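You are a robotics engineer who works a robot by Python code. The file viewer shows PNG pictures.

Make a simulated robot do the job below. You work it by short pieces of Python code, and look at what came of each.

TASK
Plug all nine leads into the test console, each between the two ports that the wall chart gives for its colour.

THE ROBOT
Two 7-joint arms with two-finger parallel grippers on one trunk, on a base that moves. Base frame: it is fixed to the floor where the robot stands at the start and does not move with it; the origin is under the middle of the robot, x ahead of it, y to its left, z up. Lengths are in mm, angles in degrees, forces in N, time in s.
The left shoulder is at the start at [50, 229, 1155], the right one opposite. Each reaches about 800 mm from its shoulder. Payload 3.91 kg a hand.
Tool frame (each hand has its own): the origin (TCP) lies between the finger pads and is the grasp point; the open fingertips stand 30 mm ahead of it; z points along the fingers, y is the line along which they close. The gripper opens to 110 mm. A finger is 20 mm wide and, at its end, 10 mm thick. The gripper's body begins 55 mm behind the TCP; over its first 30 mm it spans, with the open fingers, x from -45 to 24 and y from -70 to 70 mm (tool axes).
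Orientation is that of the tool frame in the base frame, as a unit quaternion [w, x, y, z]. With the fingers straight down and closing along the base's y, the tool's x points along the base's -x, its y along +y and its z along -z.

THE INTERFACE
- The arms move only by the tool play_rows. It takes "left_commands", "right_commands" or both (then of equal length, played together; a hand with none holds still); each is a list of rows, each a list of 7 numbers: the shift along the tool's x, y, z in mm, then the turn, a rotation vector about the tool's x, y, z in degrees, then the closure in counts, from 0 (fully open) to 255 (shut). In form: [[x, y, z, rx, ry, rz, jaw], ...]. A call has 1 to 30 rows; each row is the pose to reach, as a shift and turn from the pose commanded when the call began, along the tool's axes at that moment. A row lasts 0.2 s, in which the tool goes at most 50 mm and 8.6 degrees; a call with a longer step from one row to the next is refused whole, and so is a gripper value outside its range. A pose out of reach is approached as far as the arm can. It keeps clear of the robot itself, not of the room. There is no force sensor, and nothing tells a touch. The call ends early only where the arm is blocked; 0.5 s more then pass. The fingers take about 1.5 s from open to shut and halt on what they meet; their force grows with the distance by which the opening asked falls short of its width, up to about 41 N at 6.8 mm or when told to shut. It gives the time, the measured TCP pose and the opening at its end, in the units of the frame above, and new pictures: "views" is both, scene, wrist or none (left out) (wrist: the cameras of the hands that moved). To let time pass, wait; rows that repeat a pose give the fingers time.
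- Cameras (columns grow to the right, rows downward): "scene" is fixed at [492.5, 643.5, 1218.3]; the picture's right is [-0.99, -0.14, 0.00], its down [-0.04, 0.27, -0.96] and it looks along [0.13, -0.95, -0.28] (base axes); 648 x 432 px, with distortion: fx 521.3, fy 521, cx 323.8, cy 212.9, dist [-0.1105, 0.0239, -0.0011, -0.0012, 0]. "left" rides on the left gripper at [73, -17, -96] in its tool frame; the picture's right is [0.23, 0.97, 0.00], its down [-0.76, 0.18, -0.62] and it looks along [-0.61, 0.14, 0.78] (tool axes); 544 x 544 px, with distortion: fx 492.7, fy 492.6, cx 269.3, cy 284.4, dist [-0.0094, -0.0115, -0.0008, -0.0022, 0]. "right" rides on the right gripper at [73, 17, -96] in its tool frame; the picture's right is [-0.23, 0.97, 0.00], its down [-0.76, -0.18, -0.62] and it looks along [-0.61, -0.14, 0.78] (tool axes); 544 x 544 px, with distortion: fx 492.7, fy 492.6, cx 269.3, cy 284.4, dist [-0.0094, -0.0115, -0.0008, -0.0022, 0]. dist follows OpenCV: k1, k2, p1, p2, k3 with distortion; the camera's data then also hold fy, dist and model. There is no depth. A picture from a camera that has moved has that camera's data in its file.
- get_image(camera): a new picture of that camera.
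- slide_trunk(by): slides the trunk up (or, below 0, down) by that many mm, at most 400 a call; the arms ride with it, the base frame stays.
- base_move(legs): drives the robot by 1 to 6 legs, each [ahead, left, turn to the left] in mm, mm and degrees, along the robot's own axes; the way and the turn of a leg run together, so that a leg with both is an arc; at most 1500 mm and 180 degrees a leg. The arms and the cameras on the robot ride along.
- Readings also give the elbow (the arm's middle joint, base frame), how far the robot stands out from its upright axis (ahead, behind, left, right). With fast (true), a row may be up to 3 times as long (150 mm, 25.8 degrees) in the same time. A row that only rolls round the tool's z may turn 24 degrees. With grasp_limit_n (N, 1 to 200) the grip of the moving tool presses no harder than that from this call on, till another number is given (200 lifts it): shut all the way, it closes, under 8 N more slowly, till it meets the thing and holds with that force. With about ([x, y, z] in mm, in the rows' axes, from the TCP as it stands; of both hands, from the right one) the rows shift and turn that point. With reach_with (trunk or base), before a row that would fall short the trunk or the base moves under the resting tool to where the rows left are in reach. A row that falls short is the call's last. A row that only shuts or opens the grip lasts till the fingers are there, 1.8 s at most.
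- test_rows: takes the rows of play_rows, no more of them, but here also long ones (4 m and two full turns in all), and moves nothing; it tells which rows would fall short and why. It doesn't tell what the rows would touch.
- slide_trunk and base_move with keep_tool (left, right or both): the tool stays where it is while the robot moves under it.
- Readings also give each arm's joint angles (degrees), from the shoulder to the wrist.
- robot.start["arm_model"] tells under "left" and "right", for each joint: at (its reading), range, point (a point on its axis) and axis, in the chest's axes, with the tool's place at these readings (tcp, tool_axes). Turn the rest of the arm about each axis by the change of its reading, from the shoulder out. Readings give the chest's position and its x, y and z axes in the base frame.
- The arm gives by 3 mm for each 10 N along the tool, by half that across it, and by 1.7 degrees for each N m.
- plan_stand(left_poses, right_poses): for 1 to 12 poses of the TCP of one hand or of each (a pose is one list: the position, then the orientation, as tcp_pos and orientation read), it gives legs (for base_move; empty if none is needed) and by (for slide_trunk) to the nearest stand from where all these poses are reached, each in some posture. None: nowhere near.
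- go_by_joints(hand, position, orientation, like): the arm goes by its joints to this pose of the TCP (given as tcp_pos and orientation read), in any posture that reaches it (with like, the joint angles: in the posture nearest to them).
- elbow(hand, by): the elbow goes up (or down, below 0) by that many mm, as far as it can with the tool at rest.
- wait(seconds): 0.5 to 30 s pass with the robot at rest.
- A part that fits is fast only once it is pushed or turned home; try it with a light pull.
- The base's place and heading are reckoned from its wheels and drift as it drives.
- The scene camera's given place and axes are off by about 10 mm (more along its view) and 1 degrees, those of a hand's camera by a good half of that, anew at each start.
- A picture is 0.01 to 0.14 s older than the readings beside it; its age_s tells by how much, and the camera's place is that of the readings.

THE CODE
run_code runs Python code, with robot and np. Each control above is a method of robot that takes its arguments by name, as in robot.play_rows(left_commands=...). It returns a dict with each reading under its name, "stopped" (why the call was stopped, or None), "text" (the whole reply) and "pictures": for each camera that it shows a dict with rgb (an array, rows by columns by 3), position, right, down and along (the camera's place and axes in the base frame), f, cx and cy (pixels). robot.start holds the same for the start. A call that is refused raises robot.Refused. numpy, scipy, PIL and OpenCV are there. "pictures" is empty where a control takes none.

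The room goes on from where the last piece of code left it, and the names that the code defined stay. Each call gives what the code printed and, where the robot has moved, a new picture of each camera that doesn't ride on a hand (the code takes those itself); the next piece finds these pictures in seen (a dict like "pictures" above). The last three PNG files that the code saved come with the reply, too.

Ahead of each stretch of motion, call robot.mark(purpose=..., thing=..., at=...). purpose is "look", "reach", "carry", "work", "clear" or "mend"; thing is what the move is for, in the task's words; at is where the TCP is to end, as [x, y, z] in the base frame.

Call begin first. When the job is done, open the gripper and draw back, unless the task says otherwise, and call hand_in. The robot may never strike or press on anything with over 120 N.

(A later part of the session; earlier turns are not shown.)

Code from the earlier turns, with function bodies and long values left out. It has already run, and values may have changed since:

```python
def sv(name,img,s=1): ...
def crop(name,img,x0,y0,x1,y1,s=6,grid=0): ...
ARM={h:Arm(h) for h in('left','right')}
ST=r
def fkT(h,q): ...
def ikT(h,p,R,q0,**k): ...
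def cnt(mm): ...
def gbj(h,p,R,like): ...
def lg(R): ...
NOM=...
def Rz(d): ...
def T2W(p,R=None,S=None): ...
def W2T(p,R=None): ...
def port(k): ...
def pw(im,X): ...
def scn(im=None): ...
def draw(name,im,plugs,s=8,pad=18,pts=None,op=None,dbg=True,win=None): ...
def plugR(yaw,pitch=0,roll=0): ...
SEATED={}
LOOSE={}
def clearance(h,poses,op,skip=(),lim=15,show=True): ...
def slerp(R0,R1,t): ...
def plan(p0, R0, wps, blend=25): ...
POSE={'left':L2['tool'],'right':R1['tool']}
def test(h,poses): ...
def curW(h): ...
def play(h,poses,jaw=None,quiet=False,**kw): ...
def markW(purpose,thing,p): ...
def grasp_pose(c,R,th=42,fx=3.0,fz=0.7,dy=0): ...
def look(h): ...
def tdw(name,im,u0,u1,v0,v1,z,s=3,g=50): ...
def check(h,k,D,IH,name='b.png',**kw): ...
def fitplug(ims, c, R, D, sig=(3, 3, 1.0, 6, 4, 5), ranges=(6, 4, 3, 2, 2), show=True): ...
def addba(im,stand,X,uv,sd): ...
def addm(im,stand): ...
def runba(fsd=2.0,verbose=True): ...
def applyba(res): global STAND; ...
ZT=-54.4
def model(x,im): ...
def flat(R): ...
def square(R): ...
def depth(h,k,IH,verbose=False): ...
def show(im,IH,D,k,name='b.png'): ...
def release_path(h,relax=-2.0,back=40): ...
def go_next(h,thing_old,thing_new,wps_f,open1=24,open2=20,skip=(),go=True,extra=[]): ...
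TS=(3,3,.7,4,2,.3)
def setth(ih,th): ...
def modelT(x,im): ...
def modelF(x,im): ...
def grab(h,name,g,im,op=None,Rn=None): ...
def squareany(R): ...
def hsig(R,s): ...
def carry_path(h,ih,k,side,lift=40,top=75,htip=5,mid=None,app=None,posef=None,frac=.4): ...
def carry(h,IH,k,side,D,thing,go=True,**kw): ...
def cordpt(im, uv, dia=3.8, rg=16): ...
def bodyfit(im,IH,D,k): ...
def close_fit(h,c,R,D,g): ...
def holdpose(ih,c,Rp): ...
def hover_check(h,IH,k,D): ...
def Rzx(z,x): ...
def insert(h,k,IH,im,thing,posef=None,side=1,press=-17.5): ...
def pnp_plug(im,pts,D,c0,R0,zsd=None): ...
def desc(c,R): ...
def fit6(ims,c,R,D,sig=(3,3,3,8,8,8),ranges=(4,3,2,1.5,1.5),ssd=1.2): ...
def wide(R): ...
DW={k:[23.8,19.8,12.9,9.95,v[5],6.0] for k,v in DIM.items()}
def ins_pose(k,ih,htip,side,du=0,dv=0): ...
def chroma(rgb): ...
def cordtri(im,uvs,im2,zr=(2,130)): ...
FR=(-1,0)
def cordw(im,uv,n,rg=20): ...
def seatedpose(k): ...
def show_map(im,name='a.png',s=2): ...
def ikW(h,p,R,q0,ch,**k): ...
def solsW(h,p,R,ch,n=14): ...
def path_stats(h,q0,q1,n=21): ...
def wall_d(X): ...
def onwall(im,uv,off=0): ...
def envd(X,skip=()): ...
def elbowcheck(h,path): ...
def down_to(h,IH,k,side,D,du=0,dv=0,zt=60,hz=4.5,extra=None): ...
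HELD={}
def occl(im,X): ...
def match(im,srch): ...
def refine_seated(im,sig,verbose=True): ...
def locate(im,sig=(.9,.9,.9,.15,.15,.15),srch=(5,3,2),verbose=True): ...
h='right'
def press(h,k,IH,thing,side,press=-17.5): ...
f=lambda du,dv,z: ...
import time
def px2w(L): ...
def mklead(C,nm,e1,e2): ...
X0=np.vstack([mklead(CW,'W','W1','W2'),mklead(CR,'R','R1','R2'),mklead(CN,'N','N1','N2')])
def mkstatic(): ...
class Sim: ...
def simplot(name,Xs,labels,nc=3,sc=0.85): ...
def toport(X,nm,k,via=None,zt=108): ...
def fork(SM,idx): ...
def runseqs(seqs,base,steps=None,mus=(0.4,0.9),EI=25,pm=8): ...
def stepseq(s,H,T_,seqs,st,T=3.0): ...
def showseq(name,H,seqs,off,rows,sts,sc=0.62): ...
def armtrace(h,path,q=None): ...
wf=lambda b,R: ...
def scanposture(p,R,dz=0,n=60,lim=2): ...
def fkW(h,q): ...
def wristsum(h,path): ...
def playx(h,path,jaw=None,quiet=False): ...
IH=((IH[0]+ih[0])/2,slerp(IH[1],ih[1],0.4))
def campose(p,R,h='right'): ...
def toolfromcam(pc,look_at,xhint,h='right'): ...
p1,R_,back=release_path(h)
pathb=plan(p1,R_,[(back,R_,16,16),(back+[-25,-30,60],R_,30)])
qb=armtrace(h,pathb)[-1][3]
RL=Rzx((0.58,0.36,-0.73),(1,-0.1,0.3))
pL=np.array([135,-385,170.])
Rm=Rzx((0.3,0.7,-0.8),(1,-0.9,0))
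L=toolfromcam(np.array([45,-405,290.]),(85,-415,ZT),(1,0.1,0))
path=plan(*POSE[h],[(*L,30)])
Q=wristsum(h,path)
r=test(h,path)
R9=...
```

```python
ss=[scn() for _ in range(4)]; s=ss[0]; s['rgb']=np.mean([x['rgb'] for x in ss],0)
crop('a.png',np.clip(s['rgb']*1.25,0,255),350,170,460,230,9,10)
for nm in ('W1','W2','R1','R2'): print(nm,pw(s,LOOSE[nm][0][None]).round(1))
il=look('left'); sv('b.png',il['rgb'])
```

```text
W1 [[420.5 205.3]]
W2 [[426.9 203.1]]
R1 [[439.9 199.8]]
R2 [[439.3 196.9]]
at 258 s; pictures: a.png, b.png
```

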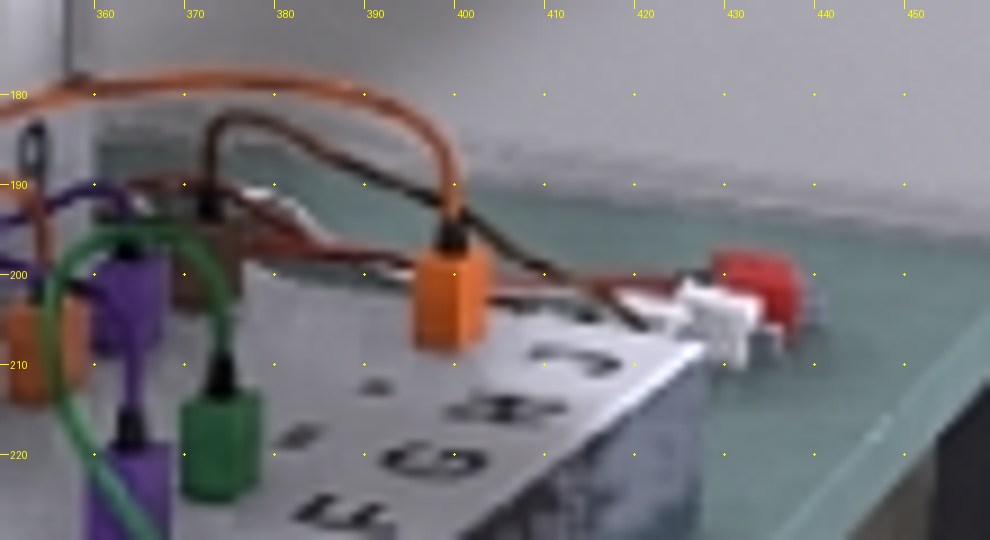

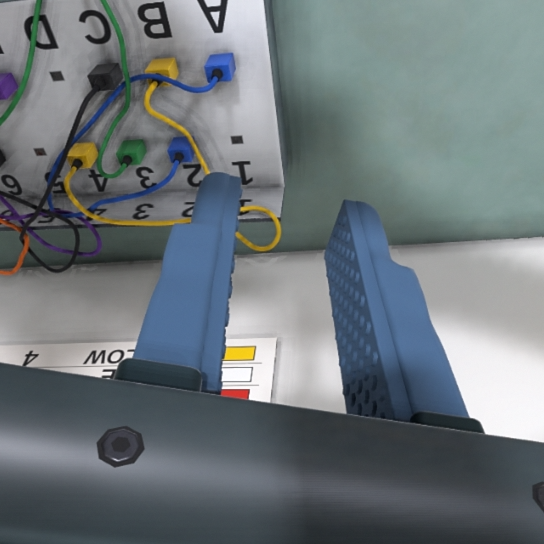

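```python
def plugtraj(poses,IH): return [(p+R@IH[0],R@IH[1][:,0]) for p,R in poses]
tr=plugtraj([(np.array([95,-320,105.]),Rzx((0.35,0.7,-1),(1,-0.7,0))),(port('9')+[0,-28,118],Rzx((0,0.45,-1),(0,-1,0))),ins_pose('9',IH,45,-1,0,-8),ins_pose('9',IH,-10,-1)],IH)
par=[(EI,mu,mt,pm) for EI in (25,60,120) for mu,mt,pm in ((0.3,0.5,8),(0.6,0.6,8),(1.0,1.0,8),(0.6,0.6,16))]
SC_=Sim(12,[p_[1] for p_ in par],[p_[0] for p_ in par],[p_[3] for p_ in par],X0,mut=[p_[2] for p_ in par]); SC_.run(0.6); Xs0=SC_.X.copy()
SC_.move([('N1',tr)]*12,T=4.0)
simplot('a.png',SC_.X,[str(p_) for p_ in par],4,0.7); simplot('b.png',Xs0,[str(p_) for p_ in par],4,0.7)
```

```text
at 258 s; pictures: a.png, b.png
```

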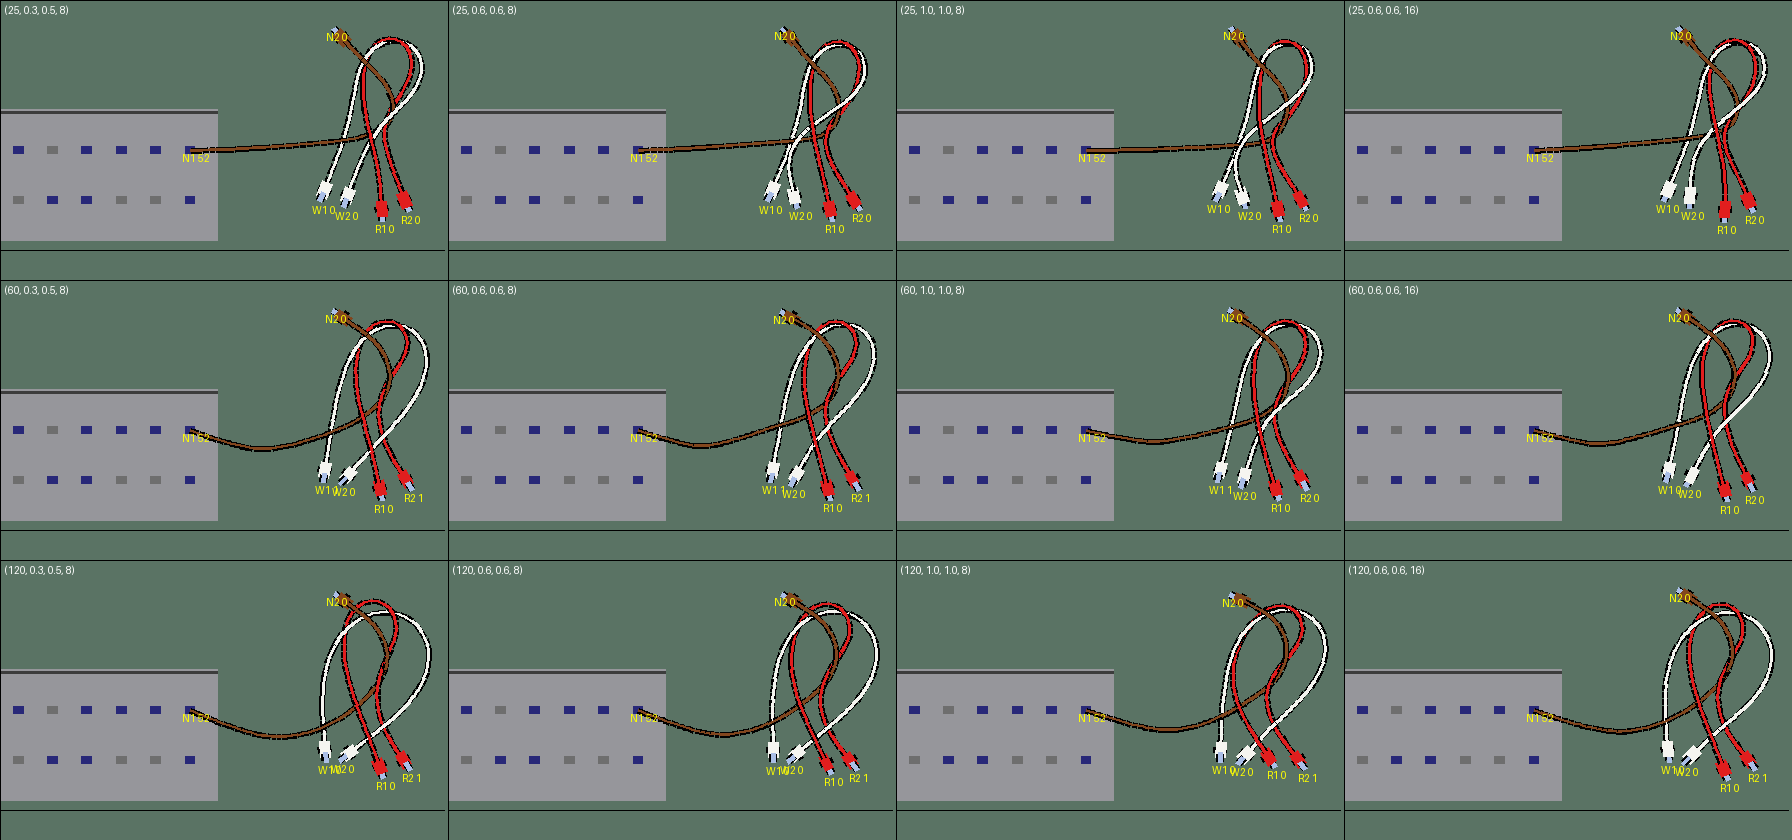

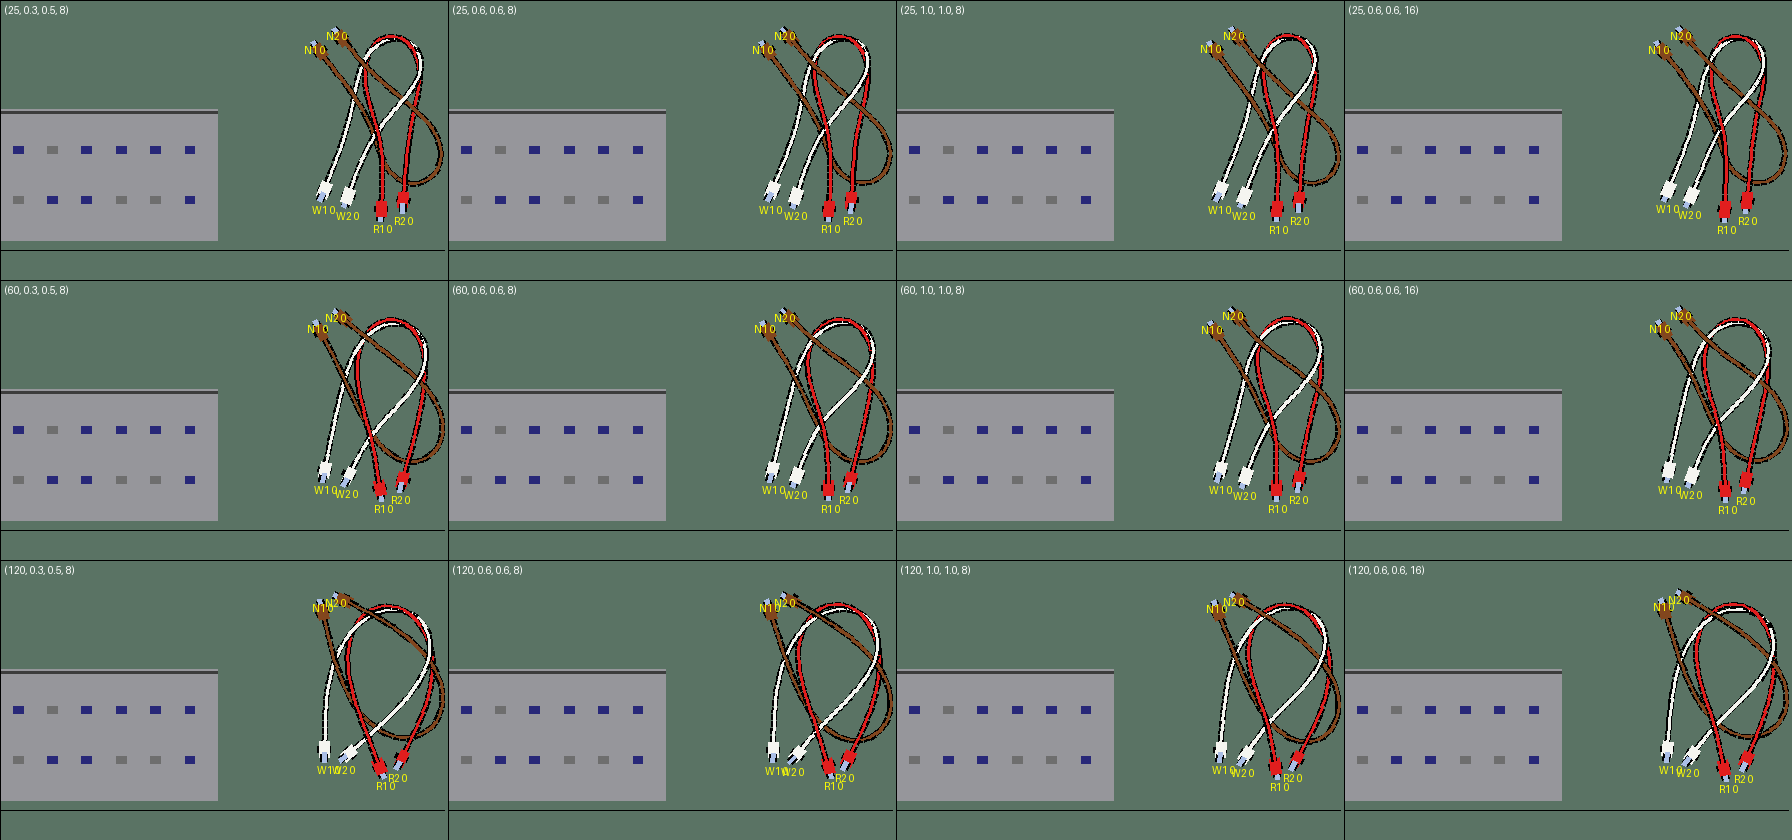

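```python
for n_ in ('W1','W2','R1','R2'): pass
N=fitplug([R9],np.array([214,-420,-47.8]),plugR(10),DW['l'],sig=TS); draw('b.png',R9,[N]); LOOSE['N2']=N
yN=np.degrees(np.arctan2(N[1][1,0],N[1][0,0])); cN=np.r_[N[0][:2],-47.6]
q0=np.array(ST['right_joint angles'])
def fam(p,R,dz=0,n=50):
    A=ARM[h];out=[]
    for i in range(n):
        q=np.array([70,55,-100,70,0,0,0])+np.random.uniform(-1,1,7)*[40,25,45,40,155,100,160]
        q,e=ikT(h,*W2T(p-[0,0,dz],R),q)
        if np.max(np.abs(e))<0.5: out.append(np.r_[q,T2W(fkT(h,q)[2][3])+[0,0,dz]])
    out=np.array(out)
    if not len(out): print('none'); return
    for sg in (1,-1):
        o=out[out[:,5]*sg>0]
        if len(o): o=o[np.argsort(o[:,-1])]; print(o[np.linspace(0,len(o)-1,min(4,len(o))).astype(int)].round().astype(int))
g=grasp_pose(cN,plugR(yN),44,1,3); IHn=(g[1].T@(cN-g[0]),g[1].T@plugR(yN)); clearance(h,[g],30,skip=('N2',))
for dz in (0,-60): print('grasp',dz); fam(*g,dz)
for dz in (0,-60): print('G',dz); fam(*ins_pose('G',IHn,-10,FR),dz)
```

```text
plug [ 212.22 -421.2   -47.87] yaw 15.6 nose-down -0.0 y-axis tilt -0.0 sd [0.37 0.12 0.67 0.62 1.09 0.29] rms 0.31
clear {'tips-table': (2.6, 0)}
grasp 0
[[  46   33  -20   23  -96   42  -66 -187 -336  220]
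 [  53   39  -66   23  -52   34  -70 -184 -354  244]
 [  57   40  -87   23  -28   31  -75 -178 -356  256]
 [  67   37 -136   23   28   31  -92 -159 -347  277]]
[[  45   28   10   23   56  -47  111 -181 -318  211]
 [  56   40  -79   23  143  -32  107 -181 -356  251]
 [  67   37 -135   23 -152  -31   88 -159 -347  277]
 [  68   36 -144   23 -142  -32   86 -155 -344  280]]
grasp -60
[[  49   49  -54   44  -78   36  -46 -218 -394  197]
 [  58   52  -77   44  -57   29  -51 -210 -402  225]
 [  69   52 -102   44  -31   25  -61 -197 -402  251]
 [  84   45 -143   44   26   24  -91 -165 -383  290]]
[[  41   41  -24   44   78  -45  134 -220 -371  161]
 [  70   51 -105   44  151  -24  117 -195 -402  254]
 [  73   51 -113   44  162  -23  112 -190 -400  262]
 [  84   45 -144   44 -153  -24   88 -165 -382  290]]
G 0
[[  -2   31  -40  127  -11  -75   51 -385 -322  118]
 [  32   48  -79  127   -4  -79   84 -266 -387  203]
 [  54   47 -103  127    0  -80   99 -211 -386  253]
 [  86   32 -139  128    8  -77  129 -122 -325  354]]
G -60
[[  -6   19  -28  136  -10  -85   34 -401 -266   34]
 [  38   49  -77  136    5  -87   81 -250 -393  162]
 [  65   49 -105  136   10  -85   99 -193 -392  233]
 [ 102   28 -145  136   17  -76  135 -113 -306  372]]
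at 258 s; pictures: b.png
```

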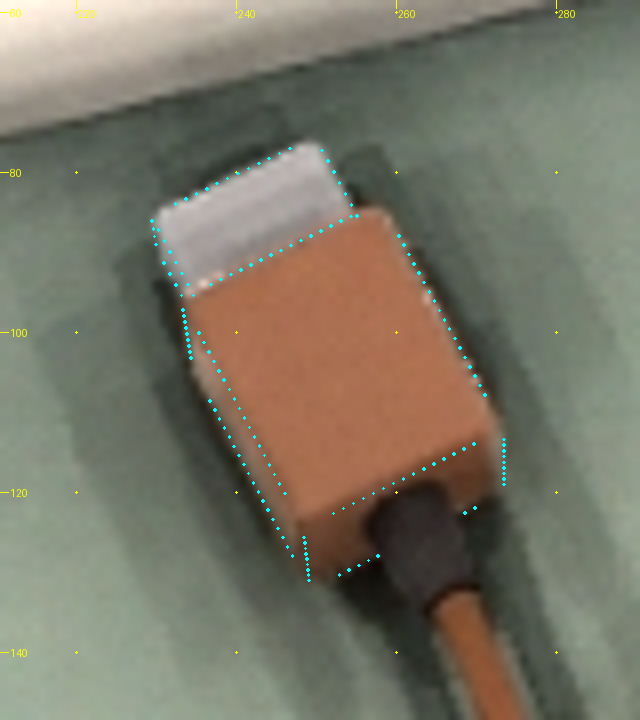

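```python
POSE[h]=curW(h); g=grasp_pose(cN,plugR(14),44,1.2,3)
path=plan(*POSE[h],[(g[0]+[-25,-3,75],g[1],30,20),(g[0]+[-6,-1,38],g[1],20)]); Q=wristsum(h,path+plan(*path[-1],[(*g,10)])); clearance(h,path+[g],30,skip=('N2',)); r=test(h,path+plan(*path[-1],[(*g,10)]))
if 'every row' in r['text']:
    markW('reach','brown lead',g[0]); playx(h,path,cnt(29)); im=look(h); N=fitplug([im],*N,sig=TS); draw('b.png',im,[N],pad=50)
```

```text
q5 -130..-42 q6 17..35 q7 -69..39 q3 -110..-77 q4 26..102 maxstep 30 err 0.1 elbow-wall 22 fore 35 [ 55.  41. -77.  26. -42.  30. -69.]
clear {'tips-table': (2.6, 8)}
test: every row is in reach
right at [ 186.1 -427.3   15.3] err [-0.3 -0.1  1. ] [0.  0.1 0.1] open 28.4 q [ 58  51 -82  43 -51  26 -54] elb [-209. -398.  279.] chz 1264.4 t 260.3
plug [ 212.13 -421.26  -47.  ] yaw 15.6 nose-down -1.3 y-axis tilt -0.3 sd [0.14 0.1  0.48 0.37 0.66 0.29] rms 0.37
at 260 s; pictures: scene, b.png
```

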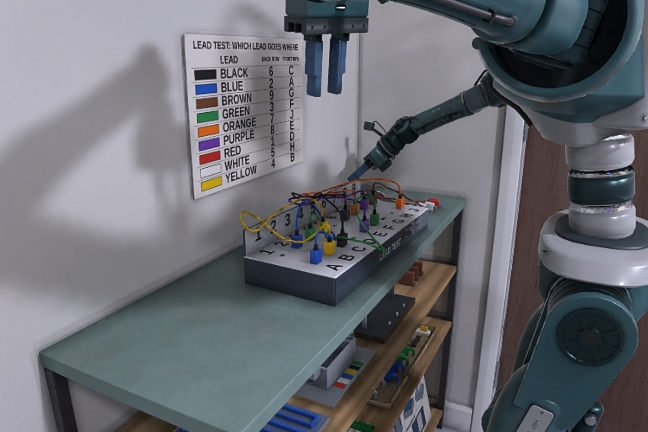

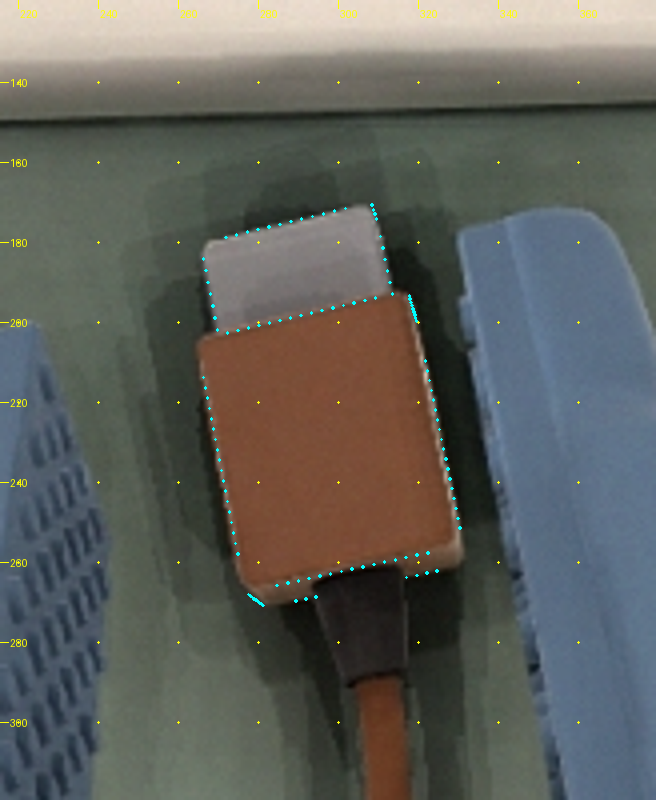

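```python
cN=np.r_[N[0][:2],-47.4]; LOOSE['N2']=(cN,plugR(15),N[2]); g=grasp_pose(cN,plugR(15),44,1.2,3); D=N[2]
im2,IH=grab(h,'N2',g,im); k='G'
POSE[h]=curW(h); p,R=POSE[h]
for lift,qs in (((-45,12,85),[107,50,-128,125,55,-68,85]),((-45,12,85),[95,55,-110,125,45,-68,75])):
    pl=plan(p,R,[(p+[-4,0,35],R,16,20),(p+lift,R,25)]); ql=armtrace(h,pl)[-1][3]
    for Rv in (Rzx((0.25,0,-1),(-1,0,0)),Rzx((0.4,0,-1),(-1,0,0))):
        pv=port(k)+[-18,0,135]; q1,e=ikT(h,*W2T(pv,Rv),np.array(qs,float)); ps=[fkW(h,ql+(q1-ql)*t) for t in np.linspace(0,1,11)]
        print(ql,q1.round(),np.round(np.max(np.abs(e)),2),'elbow wall',min((wall_d(T2W(fkT(h,ql+(q1-ql)*t)[2][3]))-73)[0] for t in np.linspace(0,1,9)).round()); print([tuple((pp+RR@IH[0]).round().astype(int).tolist()) for pp,RR in ps]); clearance(h,ps,19,lim=50,skip=('N2',))
```

```text
clear {'tips-table': (2.8, 3)}
right at [ 190.3 -427.1  -25.7] err [-2.2 -0.5 -2.2] [0.  0.1 0. ] open 18.7 q [ 54  40 -72  23 -45  32 -71] elb [-184. -354.  247.] chz 1264.4 t 262.0
nominal [-2.99  0.05 31.22]
inhand corr [ 0.52 -0.12  1.17 -0.13 -1.36 -0.1 ] sd [0.15 0.14 0.43 0.48 0.55 0.41] rms 0.39 | centre [-1.79  0.17 30.79] tip [13.86  0.21 46.25] theta 45.4
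[ 66.  65. -94.  68. -63.  20. -34.] [ 104.   43. -121.  127.   70.  -66.   89.] 0.0 elbow wall 35.0
[(162, -405, 31), (195, -332, 73), (215, -272, 114), (223, -223, 147), (221, -184, 167), (208, -150, 173), (184, -122, 167), (146, -100, 152), (95, -87, 133), (30, -85, 115), (-44, -98, 106)]
clear {'tips-wall': (3.8, 4), 'fing-wall': (23.8, 4)}
[ 66.  65. -94.  68. -63.  20. -34.] [ 103.   43. -122.  132.   58.  -67.   97.] 0.0 elbow wall 35.0
[(162, -405, 31), (193, -330, 72), (211, -267, 111), (216, -215, 143), (212, -173, 164), (198, -139, 172), (173, -111, 169), (137, -91, 155), (88, -80, 137), (28, -82, 119), (-40, -98, 107)]
clear {'tips-wall': (10.8, 3), 'fing-wall': (30.9, 3)}
[ 66.  65. -94.  68. -63.  20. -34.] [  92.   47. -107.  127.   67.  -75.   85.] 0.03 elbow wall 35.0
[(162, -405, 31), (196, -338, 74), (216, -284, 115), (225, -243, 147), (225, -209, 166), (213, -180, 170), (189, -153, 163), (151, -128, 147), (98, -107, 128), (32, -96, 113), (-44, -98, 106)]
clear {'tips-wall': (2.6, 4), 'fing-wall': (23.7, 4)}
[ 66.  65. -94.  68. -63.  20. -34.] [  90.   47. -108.  132.   56.  -76.   91.] 0.01 elbow wall 35.0
[(162, -405, 31), (193, -336, 72), (212, -279, 111), (219, -235, 143), (216, -199, 163), (203, -168, 169), (179, -142, 164), (142, -118, 151), (92, -101, 133), (30, -93, 117), (-40, -98, 107)]
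clear {'tips-wall': (10.3, 3), 'fing-wall': (31.3, 3)}
at 262 s; pictures: scene, b.png
```

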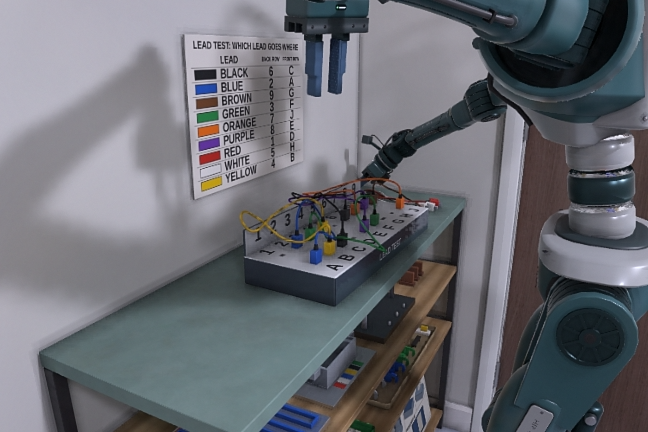

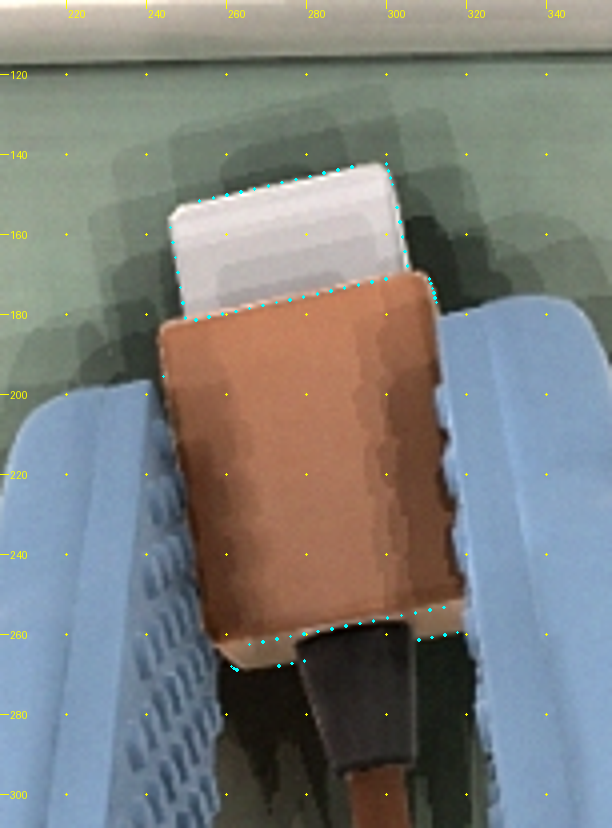

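```python
LOOSE.pop('N2',None); rs=np.random.default_rng(1); best=[]
qnow=np.array(ST['right_joint angles']); HK=np.array([0,-330,-40.])
def Rroll(z,ang):  # ang 0: camera on top, 90: on the right, 180: below
    R=Rzx(z,(0,0,1)); return R@Rz(ang)
print(Rroll((1,0,-1),90)[:,0].round(2))
t0=time.time()
while time.time()-t0<45:
    pA=np.array([rs.uniform(40,130),rs.uniform(-400,-310),rs.uniform(50,110)]); RA=Rroll((1,rs.uniform(0.1,0.8),-rs.uniform(0.6,1.2)),rs.uniform(0,70))
    pl=plan(p,R,[(p+[-4,0,35],R,60,0),(pA,RA,60)]); t=armtrace(h,pl); Q=np.array([x[3] for x in t]); qa=Q[-1]
    if max(x[4] for x in t)>0.5 or Q[:,5].min()<14 or min(x[0] for x in t)<22 or np.abs(Q[:,4]).max()>140: continue
    for j in range(6):
        pB=np.array([rs.uniform(-40,40),rs.uniform(-250,-130),rs.uniform(115,140)]); RB=Rroll((1,rs.uniform(-0.1,0.5),-rs.uniform(0.9,2.5)),rs.uniform(90,180))
        qb,e=ikT(h,*W2T(pB,RB),np.r_[qa[:3],125,40,-45,50.])
        if np.max(np.abs(e))>0.5 or qb[5]>-25 or qb[3]>137: continue
        qq=[qa+(qb-qa)*t_ for t_ in np.linspace(0,1,9)]; P=np.array([(lambda pp,RR:pp+RR@IH[0])(*fkW(h,q_)) for q_ in qq])
        ew=min((wall_d(T2W(fkT(h,q_)[2][3]))-73)[0] for q_ in qq)
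        low=np.maximum(0,np.where(P[:,1]>-270,98,40)-P[:,2]).max(); ln=np.linalg.norm(np.diff(P,axis=0),axis=1).sum()
        tot=ln+np.linalg.norm(P[0]-(p+R@IH[0]))+np.linalg.norm(P[-1]-(port('G')+[0,0,100]))
        sc=np.linalg.norm(P-HK,axis=1).max()+0.5*tot+5*low+5*max(0,22-ew)+3*max(0,P[:,0].max()-170)
        best.append((sc,pA,RA,pB,RB,qa,qb,P,ew))
best.sort(key=lambda b:b[0]); print(len(best))
for b in best[:4]: print(round(b[0]),b[1].round(),b[2][:,2].round(2),b[3].round(),b[4][:,2].round(2),b[5],b[6].round(),round(b[8]),'\n  ',[tuple(x.round().astype(int).tolist()) for x in b[7]])
```

```text
[ 0. -1.  0.]
2476
436 [  57. -359.   67.] [ 0.71  0.46 -0.53] [ -35. -227.  129.] [ 0.73  0.06 -0.68] [ 35.  77. -66.  87. -19.  20. -42.] [ 40.  81. -70. 137.  15. -54.  12.] 37 
   [(80, -337, 53), (89, -317, 68), (92, -299, 82), (89, -283, 93), (81, -269, 100), (66, -255, 105), (45, -243, 107), (19, -233, 108), (-12, -224, 109)]
443 [  43. -326.   58.] [ 0.65  0.48 -0.59] [ -35. -223.  125.] [ 0.67  0.21 -0.71] [ 41.  78. -74.  92. -32.  17. -41.] [ 43.  84. -72. 134.  28. -41.  45.] 34 
   [(63, -314, 39), (73, -296, 63), (78, -281, 84), (77, -269, 99), (71, -259, 108), (60, -249, 113), (42, -238, 113), (18, -227, 110), (-13, -215, 105)]
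447 [  70. -361.   70.] [ 0.78  0.41 -0.47] [  24. -233.  135.] [ 0.74 -0.06 -0.68] [ 26.  75. -56.  87. -13.  15. -46.] [ 38.  69. -59. 128.  21. -65.  20.] 37 
   [(93, -344, 54), (109, -328, 70), (119, -313, 84), (122, -299, 95), (119, -285, 102), (109, -271, 108), (94, -257, 111), (73, -244, 113), (47, -233, 115)]
453 [  58. -390.   71.] [ 0.7   0.43 -0.57] [ -14. -228.  125.] [ 0.67  0.03 -0.74] [ 43.  79. -75.  83. -21.  23. -23.] [ 46.  76. -71. 132.  27. -58.  60.] 35 
   [(74, -376, 47), (94, -352, 67), (106, -330, 84), (109, -311, 97), (105, -293, 105), (92, -275, 108), (72, -258, 108), (43, -242, 106), (7, -227, 103)]
at 262 s; pictures: none, as the robot has not moved
```

```python
pA,RA=best[0][1],best[0][2]
pl=plan(p,R,[(p+[-4,0,35],R,16,20),(pA,RA,28)]); qa=wristsum(h,pl)[-1]; test(h,pl); clearance(h,pl,19)
Rv=Rzx((0.3,0,-1),(-1,0,0)); pv=port(k)+[-18,0,128]
for pB,RB in (((-30,-215,135),Rroll((1,0.15,-1.2),140)),((-30,-195,135),Rroll((1,0.15,-1.4),155)),((-25,-215,135),Rroll((1,0.2,-1.2),120))):
    qb,e=ikT(h,*W2T(np.array(pB,float),RB),np.r_[qa[:3]+[10,0,-10],130,35,-55,50.]); qq=[qa+(qb-qa)*t_ for t_ in np.linspace(0,1,9)]; ps=[fkW(h,q_) for q_ in qq]
    print(qb.round(),np.max(np.abs(e)).round(2),[tuple((pp+RR@IH[0]).round().astype(int).tolist()) for pp,RR in ps]); clearance(h,ps,19,lim=70)
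    t=armtrace(h,plan(np.array(pB,float),RB,[(pv,Rv,30),(*ins_pose(k,IH,25,FR),25),(*ins_pose(k,IH,-17,FR),15)]),qb); print([ (x[0],x[3][3:].tolist()) for x in t[::3]],max(x[4] for x in t))
```

```text
q5 -50..-18 q6 20..29 q7 -64..-39 q3 -80..-68 q4 33..87 maxstep 10 err 0.1 elbow-wall 32 fore 33 [ 36.  78. -68.  87. -18.  20. -43.]
test: every row is in reach
clear {}
[ 53.  79. -77. 135.  32. -56.  24.] 0.04 [(75, -345, 49), (91, -323, 72), (100, -304, 91), (101, -287, 104), (95, -271, 113), (80, -254, 117), (58, -239, 117), (28, -224, 115), (-10, -211, 112)]
clear {'tips-plate': (55.3, 4), 'tips-sJ': (65.5, 8), 'wrist-rwall': (67.0, 0)}
[(29, [136.0, 35.0, -65.0, 31.0]), (54, [134.0, 43.0, -85.0, 54.0]), (90, [132.0, 37.0, -91.0, 77.0]), (87, [131.0, -1.0, -82.0, 87.0])] 0.0
[ 54.  73. -75. 135.  38. -64.  37.] 0.0 [(75, -345, 49), (96, -321, 74), (108, -300, 93), (111, -281, 107), (105, -261, 115), (90, -242, 117), (65, -223, 116), (31, -205, 113), (-11, -191, 111)]
clear {'tips-plate': (50.9, 5), 'fing-plate': (64.9, 4), 'wrist-rwall': (67.0, 0), 'tips-sJ': (67.7, 8), 'tips-s9': (68.0, 7)}
[(31, [135.0, 40.0, -72.0, 45.0]), (82, [130.0, 49.0, -92.0, 69.0]), (86, [133.0, 8.0, -85.0, 85.0]), (91, [126.0, -5.0, -79.0, 90.0])] 0.0
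[ 55.  79. -79. 134.  34. -53.   1.] 0.01 [(75, -345, 49), (91, -324, 72), (100, -305, 92), (102, -288, 105), (96, -272, 114), (82, -255, 118), (60, -239, 118), (31, -223, 115), (-5, -209, 112)]
clear {'tips-plate': (57.0, 5), 'tips-sJ': (66.0, 8), 'wrist-rwall': (67.0, 0)}
[(29, [135.0, 34.0, -60.0, 9.0]), (37, [135.0, 39.0, -77.0, 32.0]), (70, [132.0, 46.0, -90.0, 55.0]), (91, [132.0, 35.0, -91.0, 77.0]), (88, [131.0, -2.0, -82.0, 86.0])] 0.0
at 262 s; pictures: scene
```

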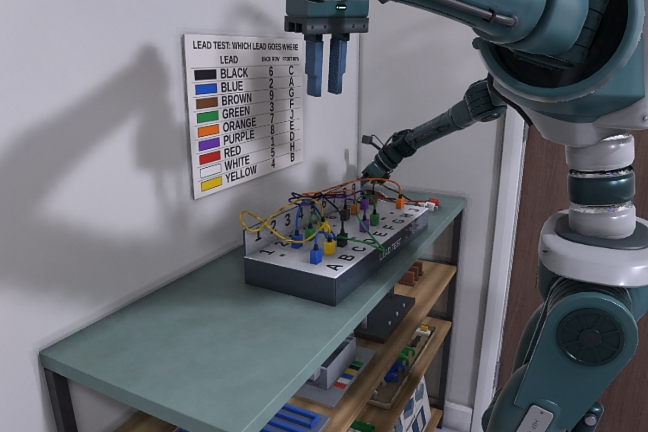

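```python
markW('carry','brown lead, to port G',ins_pose(k,IH,4,FR)[0]); playx(h,pl)
R10=look(h); sv('a.png',np.clip(R10['rgb']*1.3,0,255),1.4); tdw('b.png',R10,-120,200,-500,-200,ZT+4,s=3)
```

```text
right at [  59.4 -358.4   68.3] err [2.  1.1 1.3] [-0.2 -0.1 -0.2] open 18.7 q [ 36  77 -67  87 -20  19 -42] elb [-333. -472.  326.] chz 1264.4 t 264.1
at 264 s; pictures: scene, a.png, b.png
```

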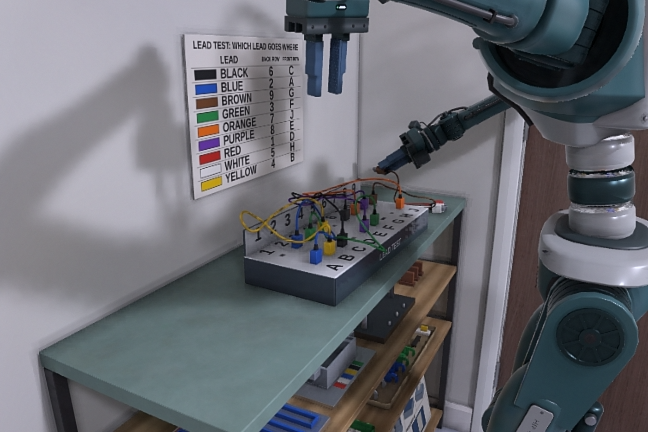

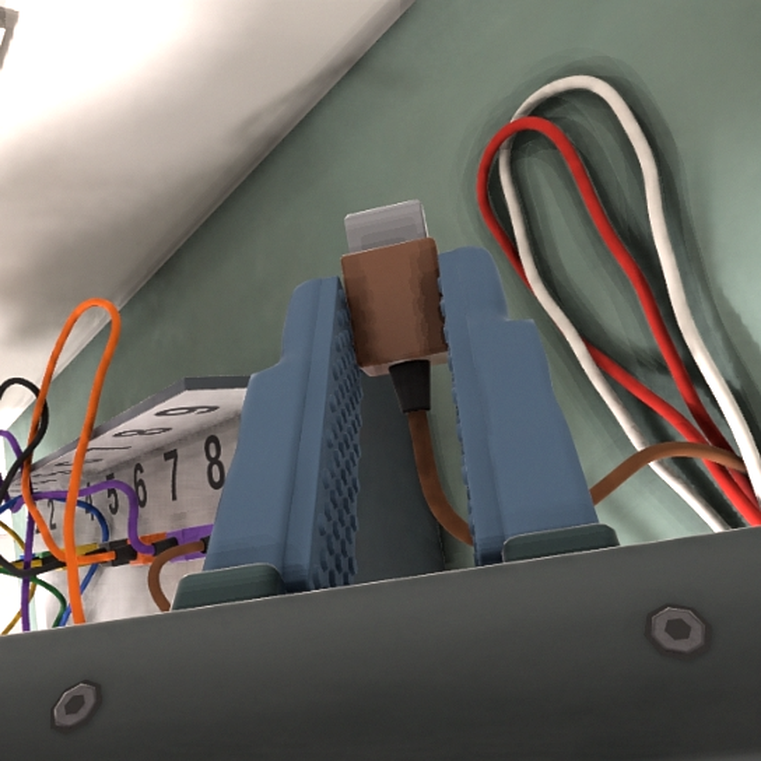

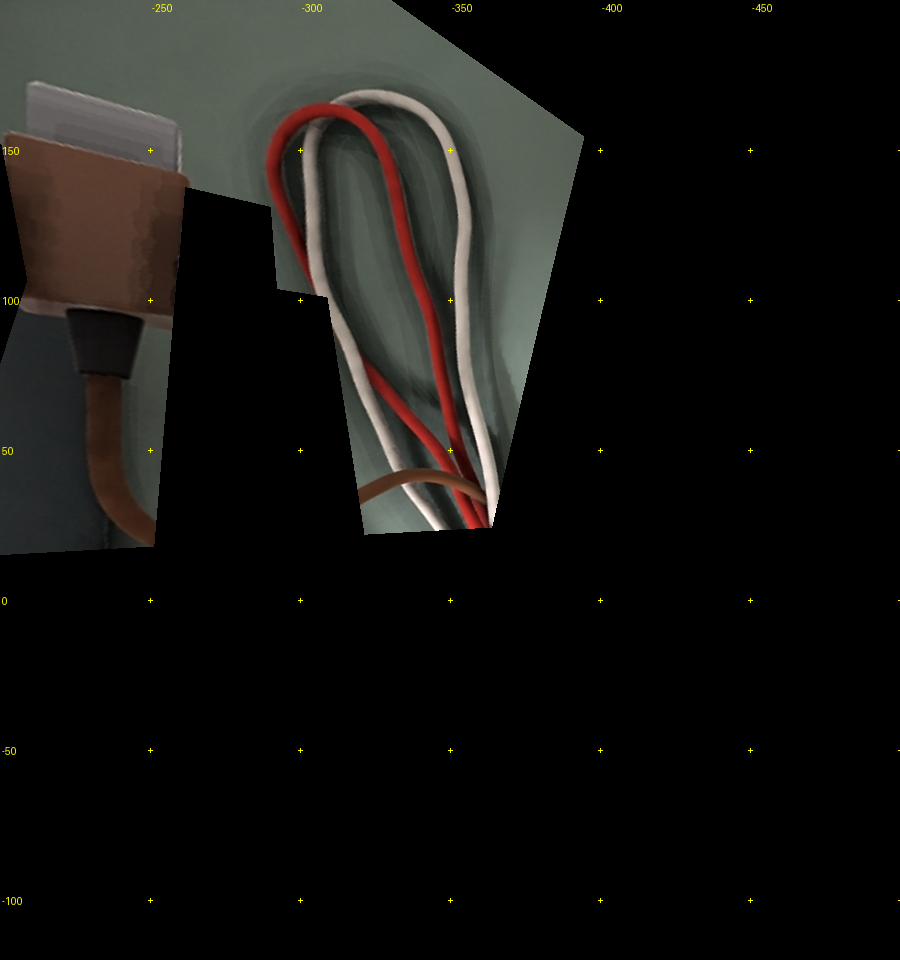

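```python
qa=np.array(ST['right_joint angles']); pB,RB=np.array([-30,-215,135.]),Rroll((1,0.15,-1.2),140)
qb,e=ikT(h,*W2T(pB,RB),np.array([55,77,-80,135,32,-56,26.])); print(qb.round())
r=gbj(h,*W2T(pB,RB),qb); POSE[h]=(pB,RB)
s=scn(); crop('b.png',np.clip(s['rgb']*1.25,0,255),330,130,480,240,7,10)
```

```text
[ 56.  79. -80. 135.  32. -56.  25.]
Traceback (most recent call last):
  File "code179", line 3, in <module>
    r=gbj(h,*W2T(pB,RB),qb); POSE[h]=(pB,RB)
  File "code12", line 14, in gbj
    r=upd(robot.go_by_joints(hand=h,position=(TB@p).tolist(),orientation=R2q(TB@R),like=[float(x) for x in like])); brief(h); return r
          ~~~~~~~~~~~~~~~~~~^^^^^^^^^^^^^^^^^^^^^^^^^^^^^^^^^^^^^^^^^^^^^^^^^^^^^^^^^^^^^^^^^^^^^^^^^^^^^^^^^^^^^
Refused: it found no way there; nothing moved
at 264 s; pictures: scene
```

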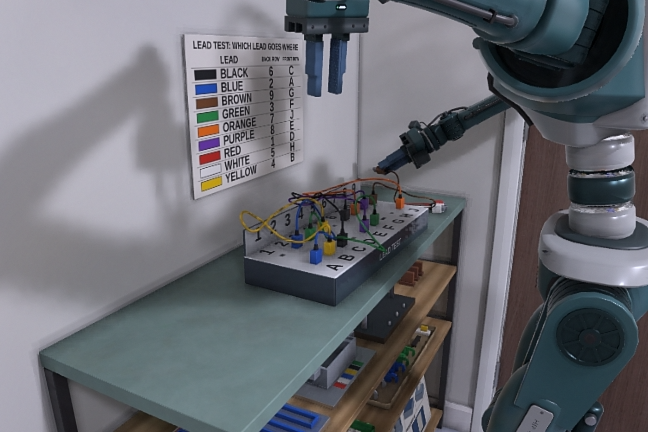

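```python
POSE[h]=curW(h)
qq=[qa+(qb-qa)*t_ for t_ in np.linspace(0,1,19)]; ps=[fkW(h,q_) for q_ in qq]; off=POSE[h][0]-ps[0][0]; print(off)
rows=[(pp+off*(1-i/18),RR) for i,(pp,RR) in enumerate(ps)][1:]
rest=plan(*rows[-1],[(pv,Rv,30),(*ins_pose(k,IH,25,FR),25),(*ins_pose(k,IH,-17,FR),15)])
test(h,rows); test(h,rows+rest[1::2]+[rest[-1]])
CAND=[]
for pB,RB in (((20,-240,135),Rroll((1,0.1,-1.1),130)),((40,-255,130),Rroll((1,0.1,-1.0),110)),((60,-275,120),Rroll((1,0.05,-0.9),90)),((0,-200,135),Rroll((1,0.1,-1.5),150))):
    qb2,e=ikT(h,*W2T(np.array(pB,float),RB),np.r_[qa[:3]+[15,-10,-15],120,25,-45,20.]); qq=[qa+(qb2-qa)*t_ for t_ in np.linspace(0,1,7)]; ps=[fkW(h,q_) for q_ in qq]
    print(qb2.round(),np.max(np.abs(e)).round(2),[tuple((pp+RR@IH[0]).round().astype(int).tolist()) for pp,RR in ps],min((wall_d(T2W(fkT(h,q_)[2][3]))-73)[0] for q_ in qq).round()); clearance(h,ps,19,lim=60); CAND.append((np.array(pB,float),RB,qb2))
```

```text
[-0.21  0.81  0.27]
test: every row is in reach
test: every row is in reach
[ 59.  76. -80. 126.  34. -52.  12.] 0.0 [(80, -345, 51), (105, -323, 82), (118, -306, 104), (118, -290, 117), (105, -273, 121), (79, -254, 119), (41, -236, 113)] 28.0
clear {}
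[ 62.  76. -84. 121.  32. -46.  -7.] 0.0 [(80, -345, 51), (105, -326, 79), (118, -311, 100), (120, -297, 112), (112, -282, 116), (92, -267, 114), (62, -251, 109)] 27.0
clear {'tips-plate': (55.8, 5)}
[ 63.  75. -88. 116.  26. -42. -22.] 0.0 [(80, -345, 51), (104, -329, 74), (118, -316, 91), (123, -305, 102), (119, -295, 106), (105, -284, 104), (83, -272, 99)] 26.0
clear {'tips-plate': (49.6, 6)}
[ 59.  69. -76. 128.  43. -66.  31.] 0.0 [(80, -345, 51), (113, -317, 85), (128, -294, 108), (126, -271, 119), (107, -246, 120), (71, -220, 115), (18, -197, 110)] 28.0
clear {'tips-plate': (53.3, 4)}
at 264 s; pictures: scene
```

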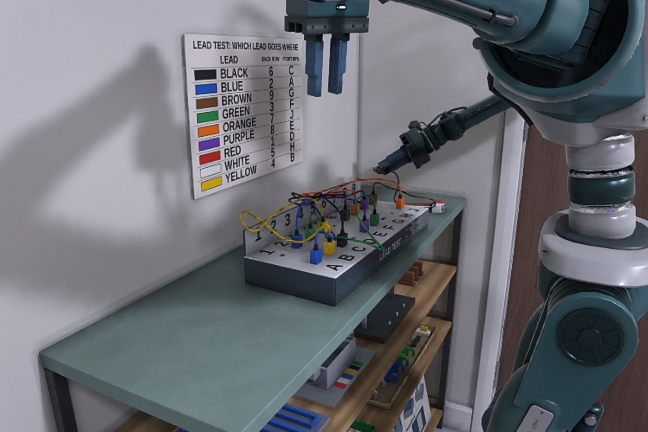

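```python
def jointrows(h,qa,qb,p0,mm=35,deg=8.0):
    ps=[fkW(h,qa+(qb-qa)*t_) for t_ in np.linspace(0,1,201)]; d=np.r_[0,np.cumsum([max(np.linalg.norm(b[0]-a[0])/mm,np.linalg.norm(lg(a[1].T@b[1]))/deg) for a,b in zip(ps[:-1],ps[1:])])]
    n=int(np.ceil(d[-1])); ts=np.interp(np.linspace(0,d[-1],n+1),d,np.linspace(0,1,201))[1:]; off=p0[0]-ps[0][0]; dR=p0[1]@ps[0][1].T
    return [(lambda pp,RR:(pp+off*(1-t_),slerp(dR,np.eye(3),t_)@RR))(*fkW(h,qa+(qb-qa)*t_)) for t_ in ts]
rows=jointrows(h,qa,qb,POSE[h]); rest=plan(*rows[-1],[(pv,Rv,30)]); print(len(rows),len(rest))
r=test(h,rows+rest+[ins_pose(k,IH,25,FR),ins_pose(k,IH,-17,FR)])
if 'every row' in r['text'] and len(rows)+len(rest)<=28:
    playx(h,rows+rest); im=look(h); locate(im); show_map(im)
    s=scn(); crop('b.png',np.clip(s['rgb']*1.25,0,255),330,130,480,240,7,10)
```

```text
14 7
test: every row is in reach
right at [ -55.6 -100.1  129.1] err [-2.5 -1.9  1.1] [ 0.3  0.1 -0.1] open 18.7 q [  46   44  -59  128   48 -101   69] elb [-213. -371.  235.] chz 1264.4 t 268.6
locate [-0.44  0.29 -0.44  0.01  0.04  0.  ] sd [0.34 0.32 0.37 0.12 0.13 0.09] pG:0.1 gH:0.5 pH:0.1 gJ:0.3 g5:0.3 p5:0.3
 +seated ['E', 'F', '6', '8', '7', 'J', '9'] [-0.42  0.25 -0.08  0.05  0.17 -0.03] sd [0.27 0.28 0.27]
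at 269 s; pictures: scene, a.png, b.png
```

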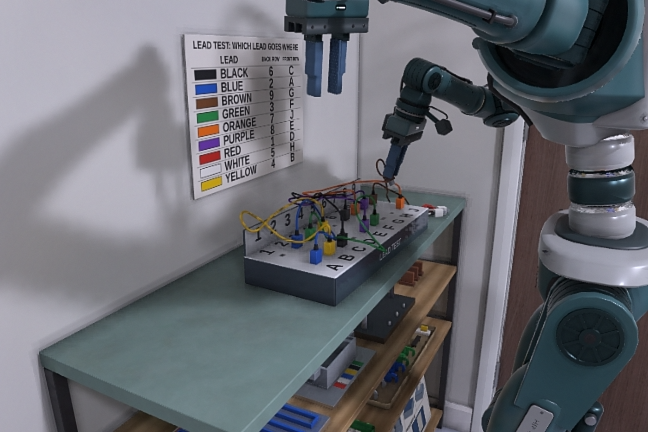

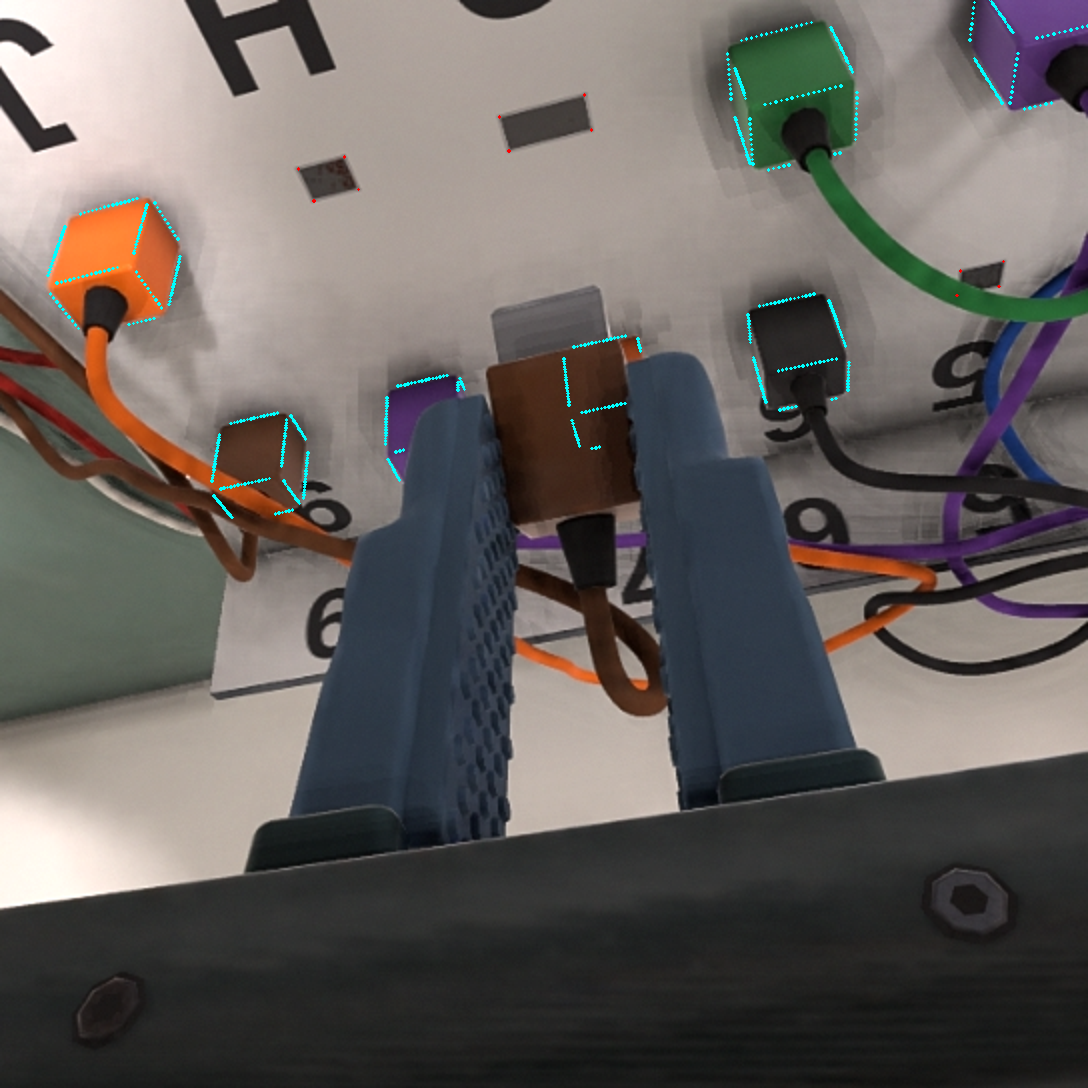

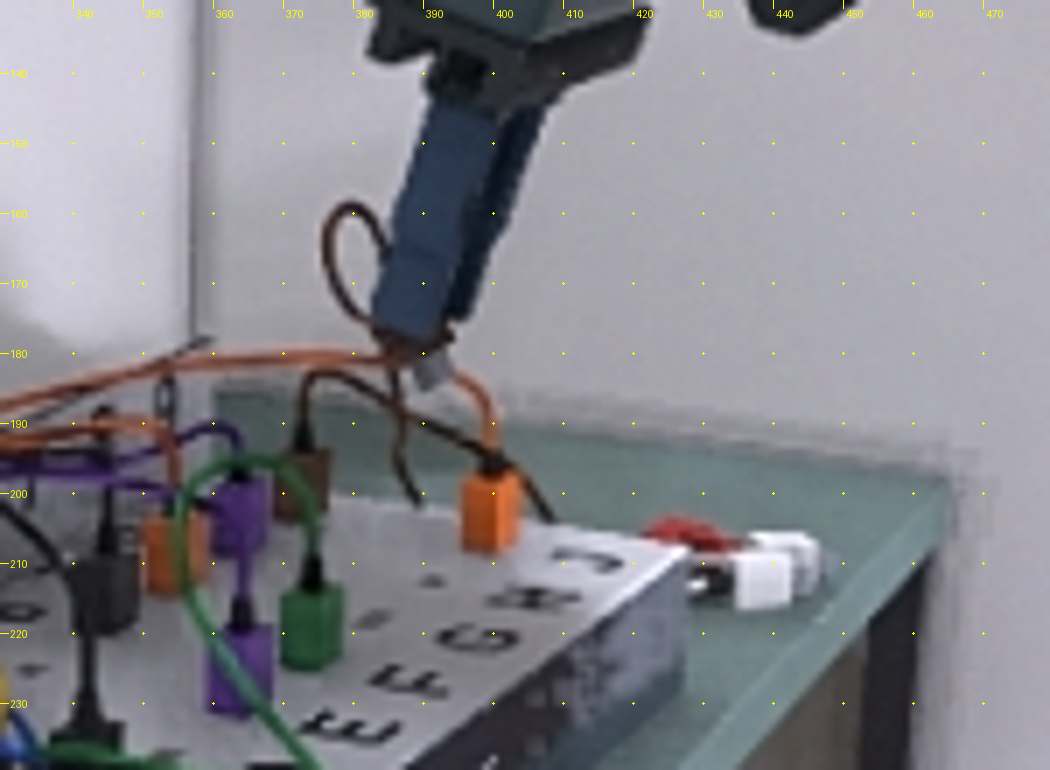

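```python
POSE[h]=im['tool']; im,ih=down_to(h,IH,k,FR,D,du=-4,zt=40); HELD[h]=(IH,D)
```

```text
clear {'tips-console': (4.1, 7)}
test: every row is in reach
model elbow: wall 89 minz 200 end [-272. -387.  200.] [ 30.  48. -76. 130.  -5. -81.  82.]
right at [-58.9 -98.1  46.1] err [-0.7  0.3 -0.8] [-0.1 -0.2  0.5] open 18.7 q [ 31  48 -77 129  -5 -80  82] elb [-273. -384.  202.] chz 1264.1 t 270.6
locate [-0.57 -0.51 -0.27  0.1   0.08  0.06] sd [0.33 0.14 0.2  0.12 0.14 0.12] gF:1.3 gG:0.6 gH:0.3 pH:0.9 g9:0.3
 +seated ['F', '6', '8', '7', 'J', '9'] [-0.72 -0.43 -0.26  0.14  0.26  0.09] sd [0.21 0.12 0.13]
inhand corr [ 0.32  0.3  -0.7  -0.04  1.86  0.56] sd [0.15 0.13 0.47 0.47 0.57 0.4 ] rms 0.36 | centre [-2.05 -0.12 31.51] tip [13.09 -0.3  47.47] theta 43.5
tip [ 0.27 -0.14  3.67] refit [ 1.69 -0.64  3.36]
at 271 s; pictures: scene, b.png, a.png
```

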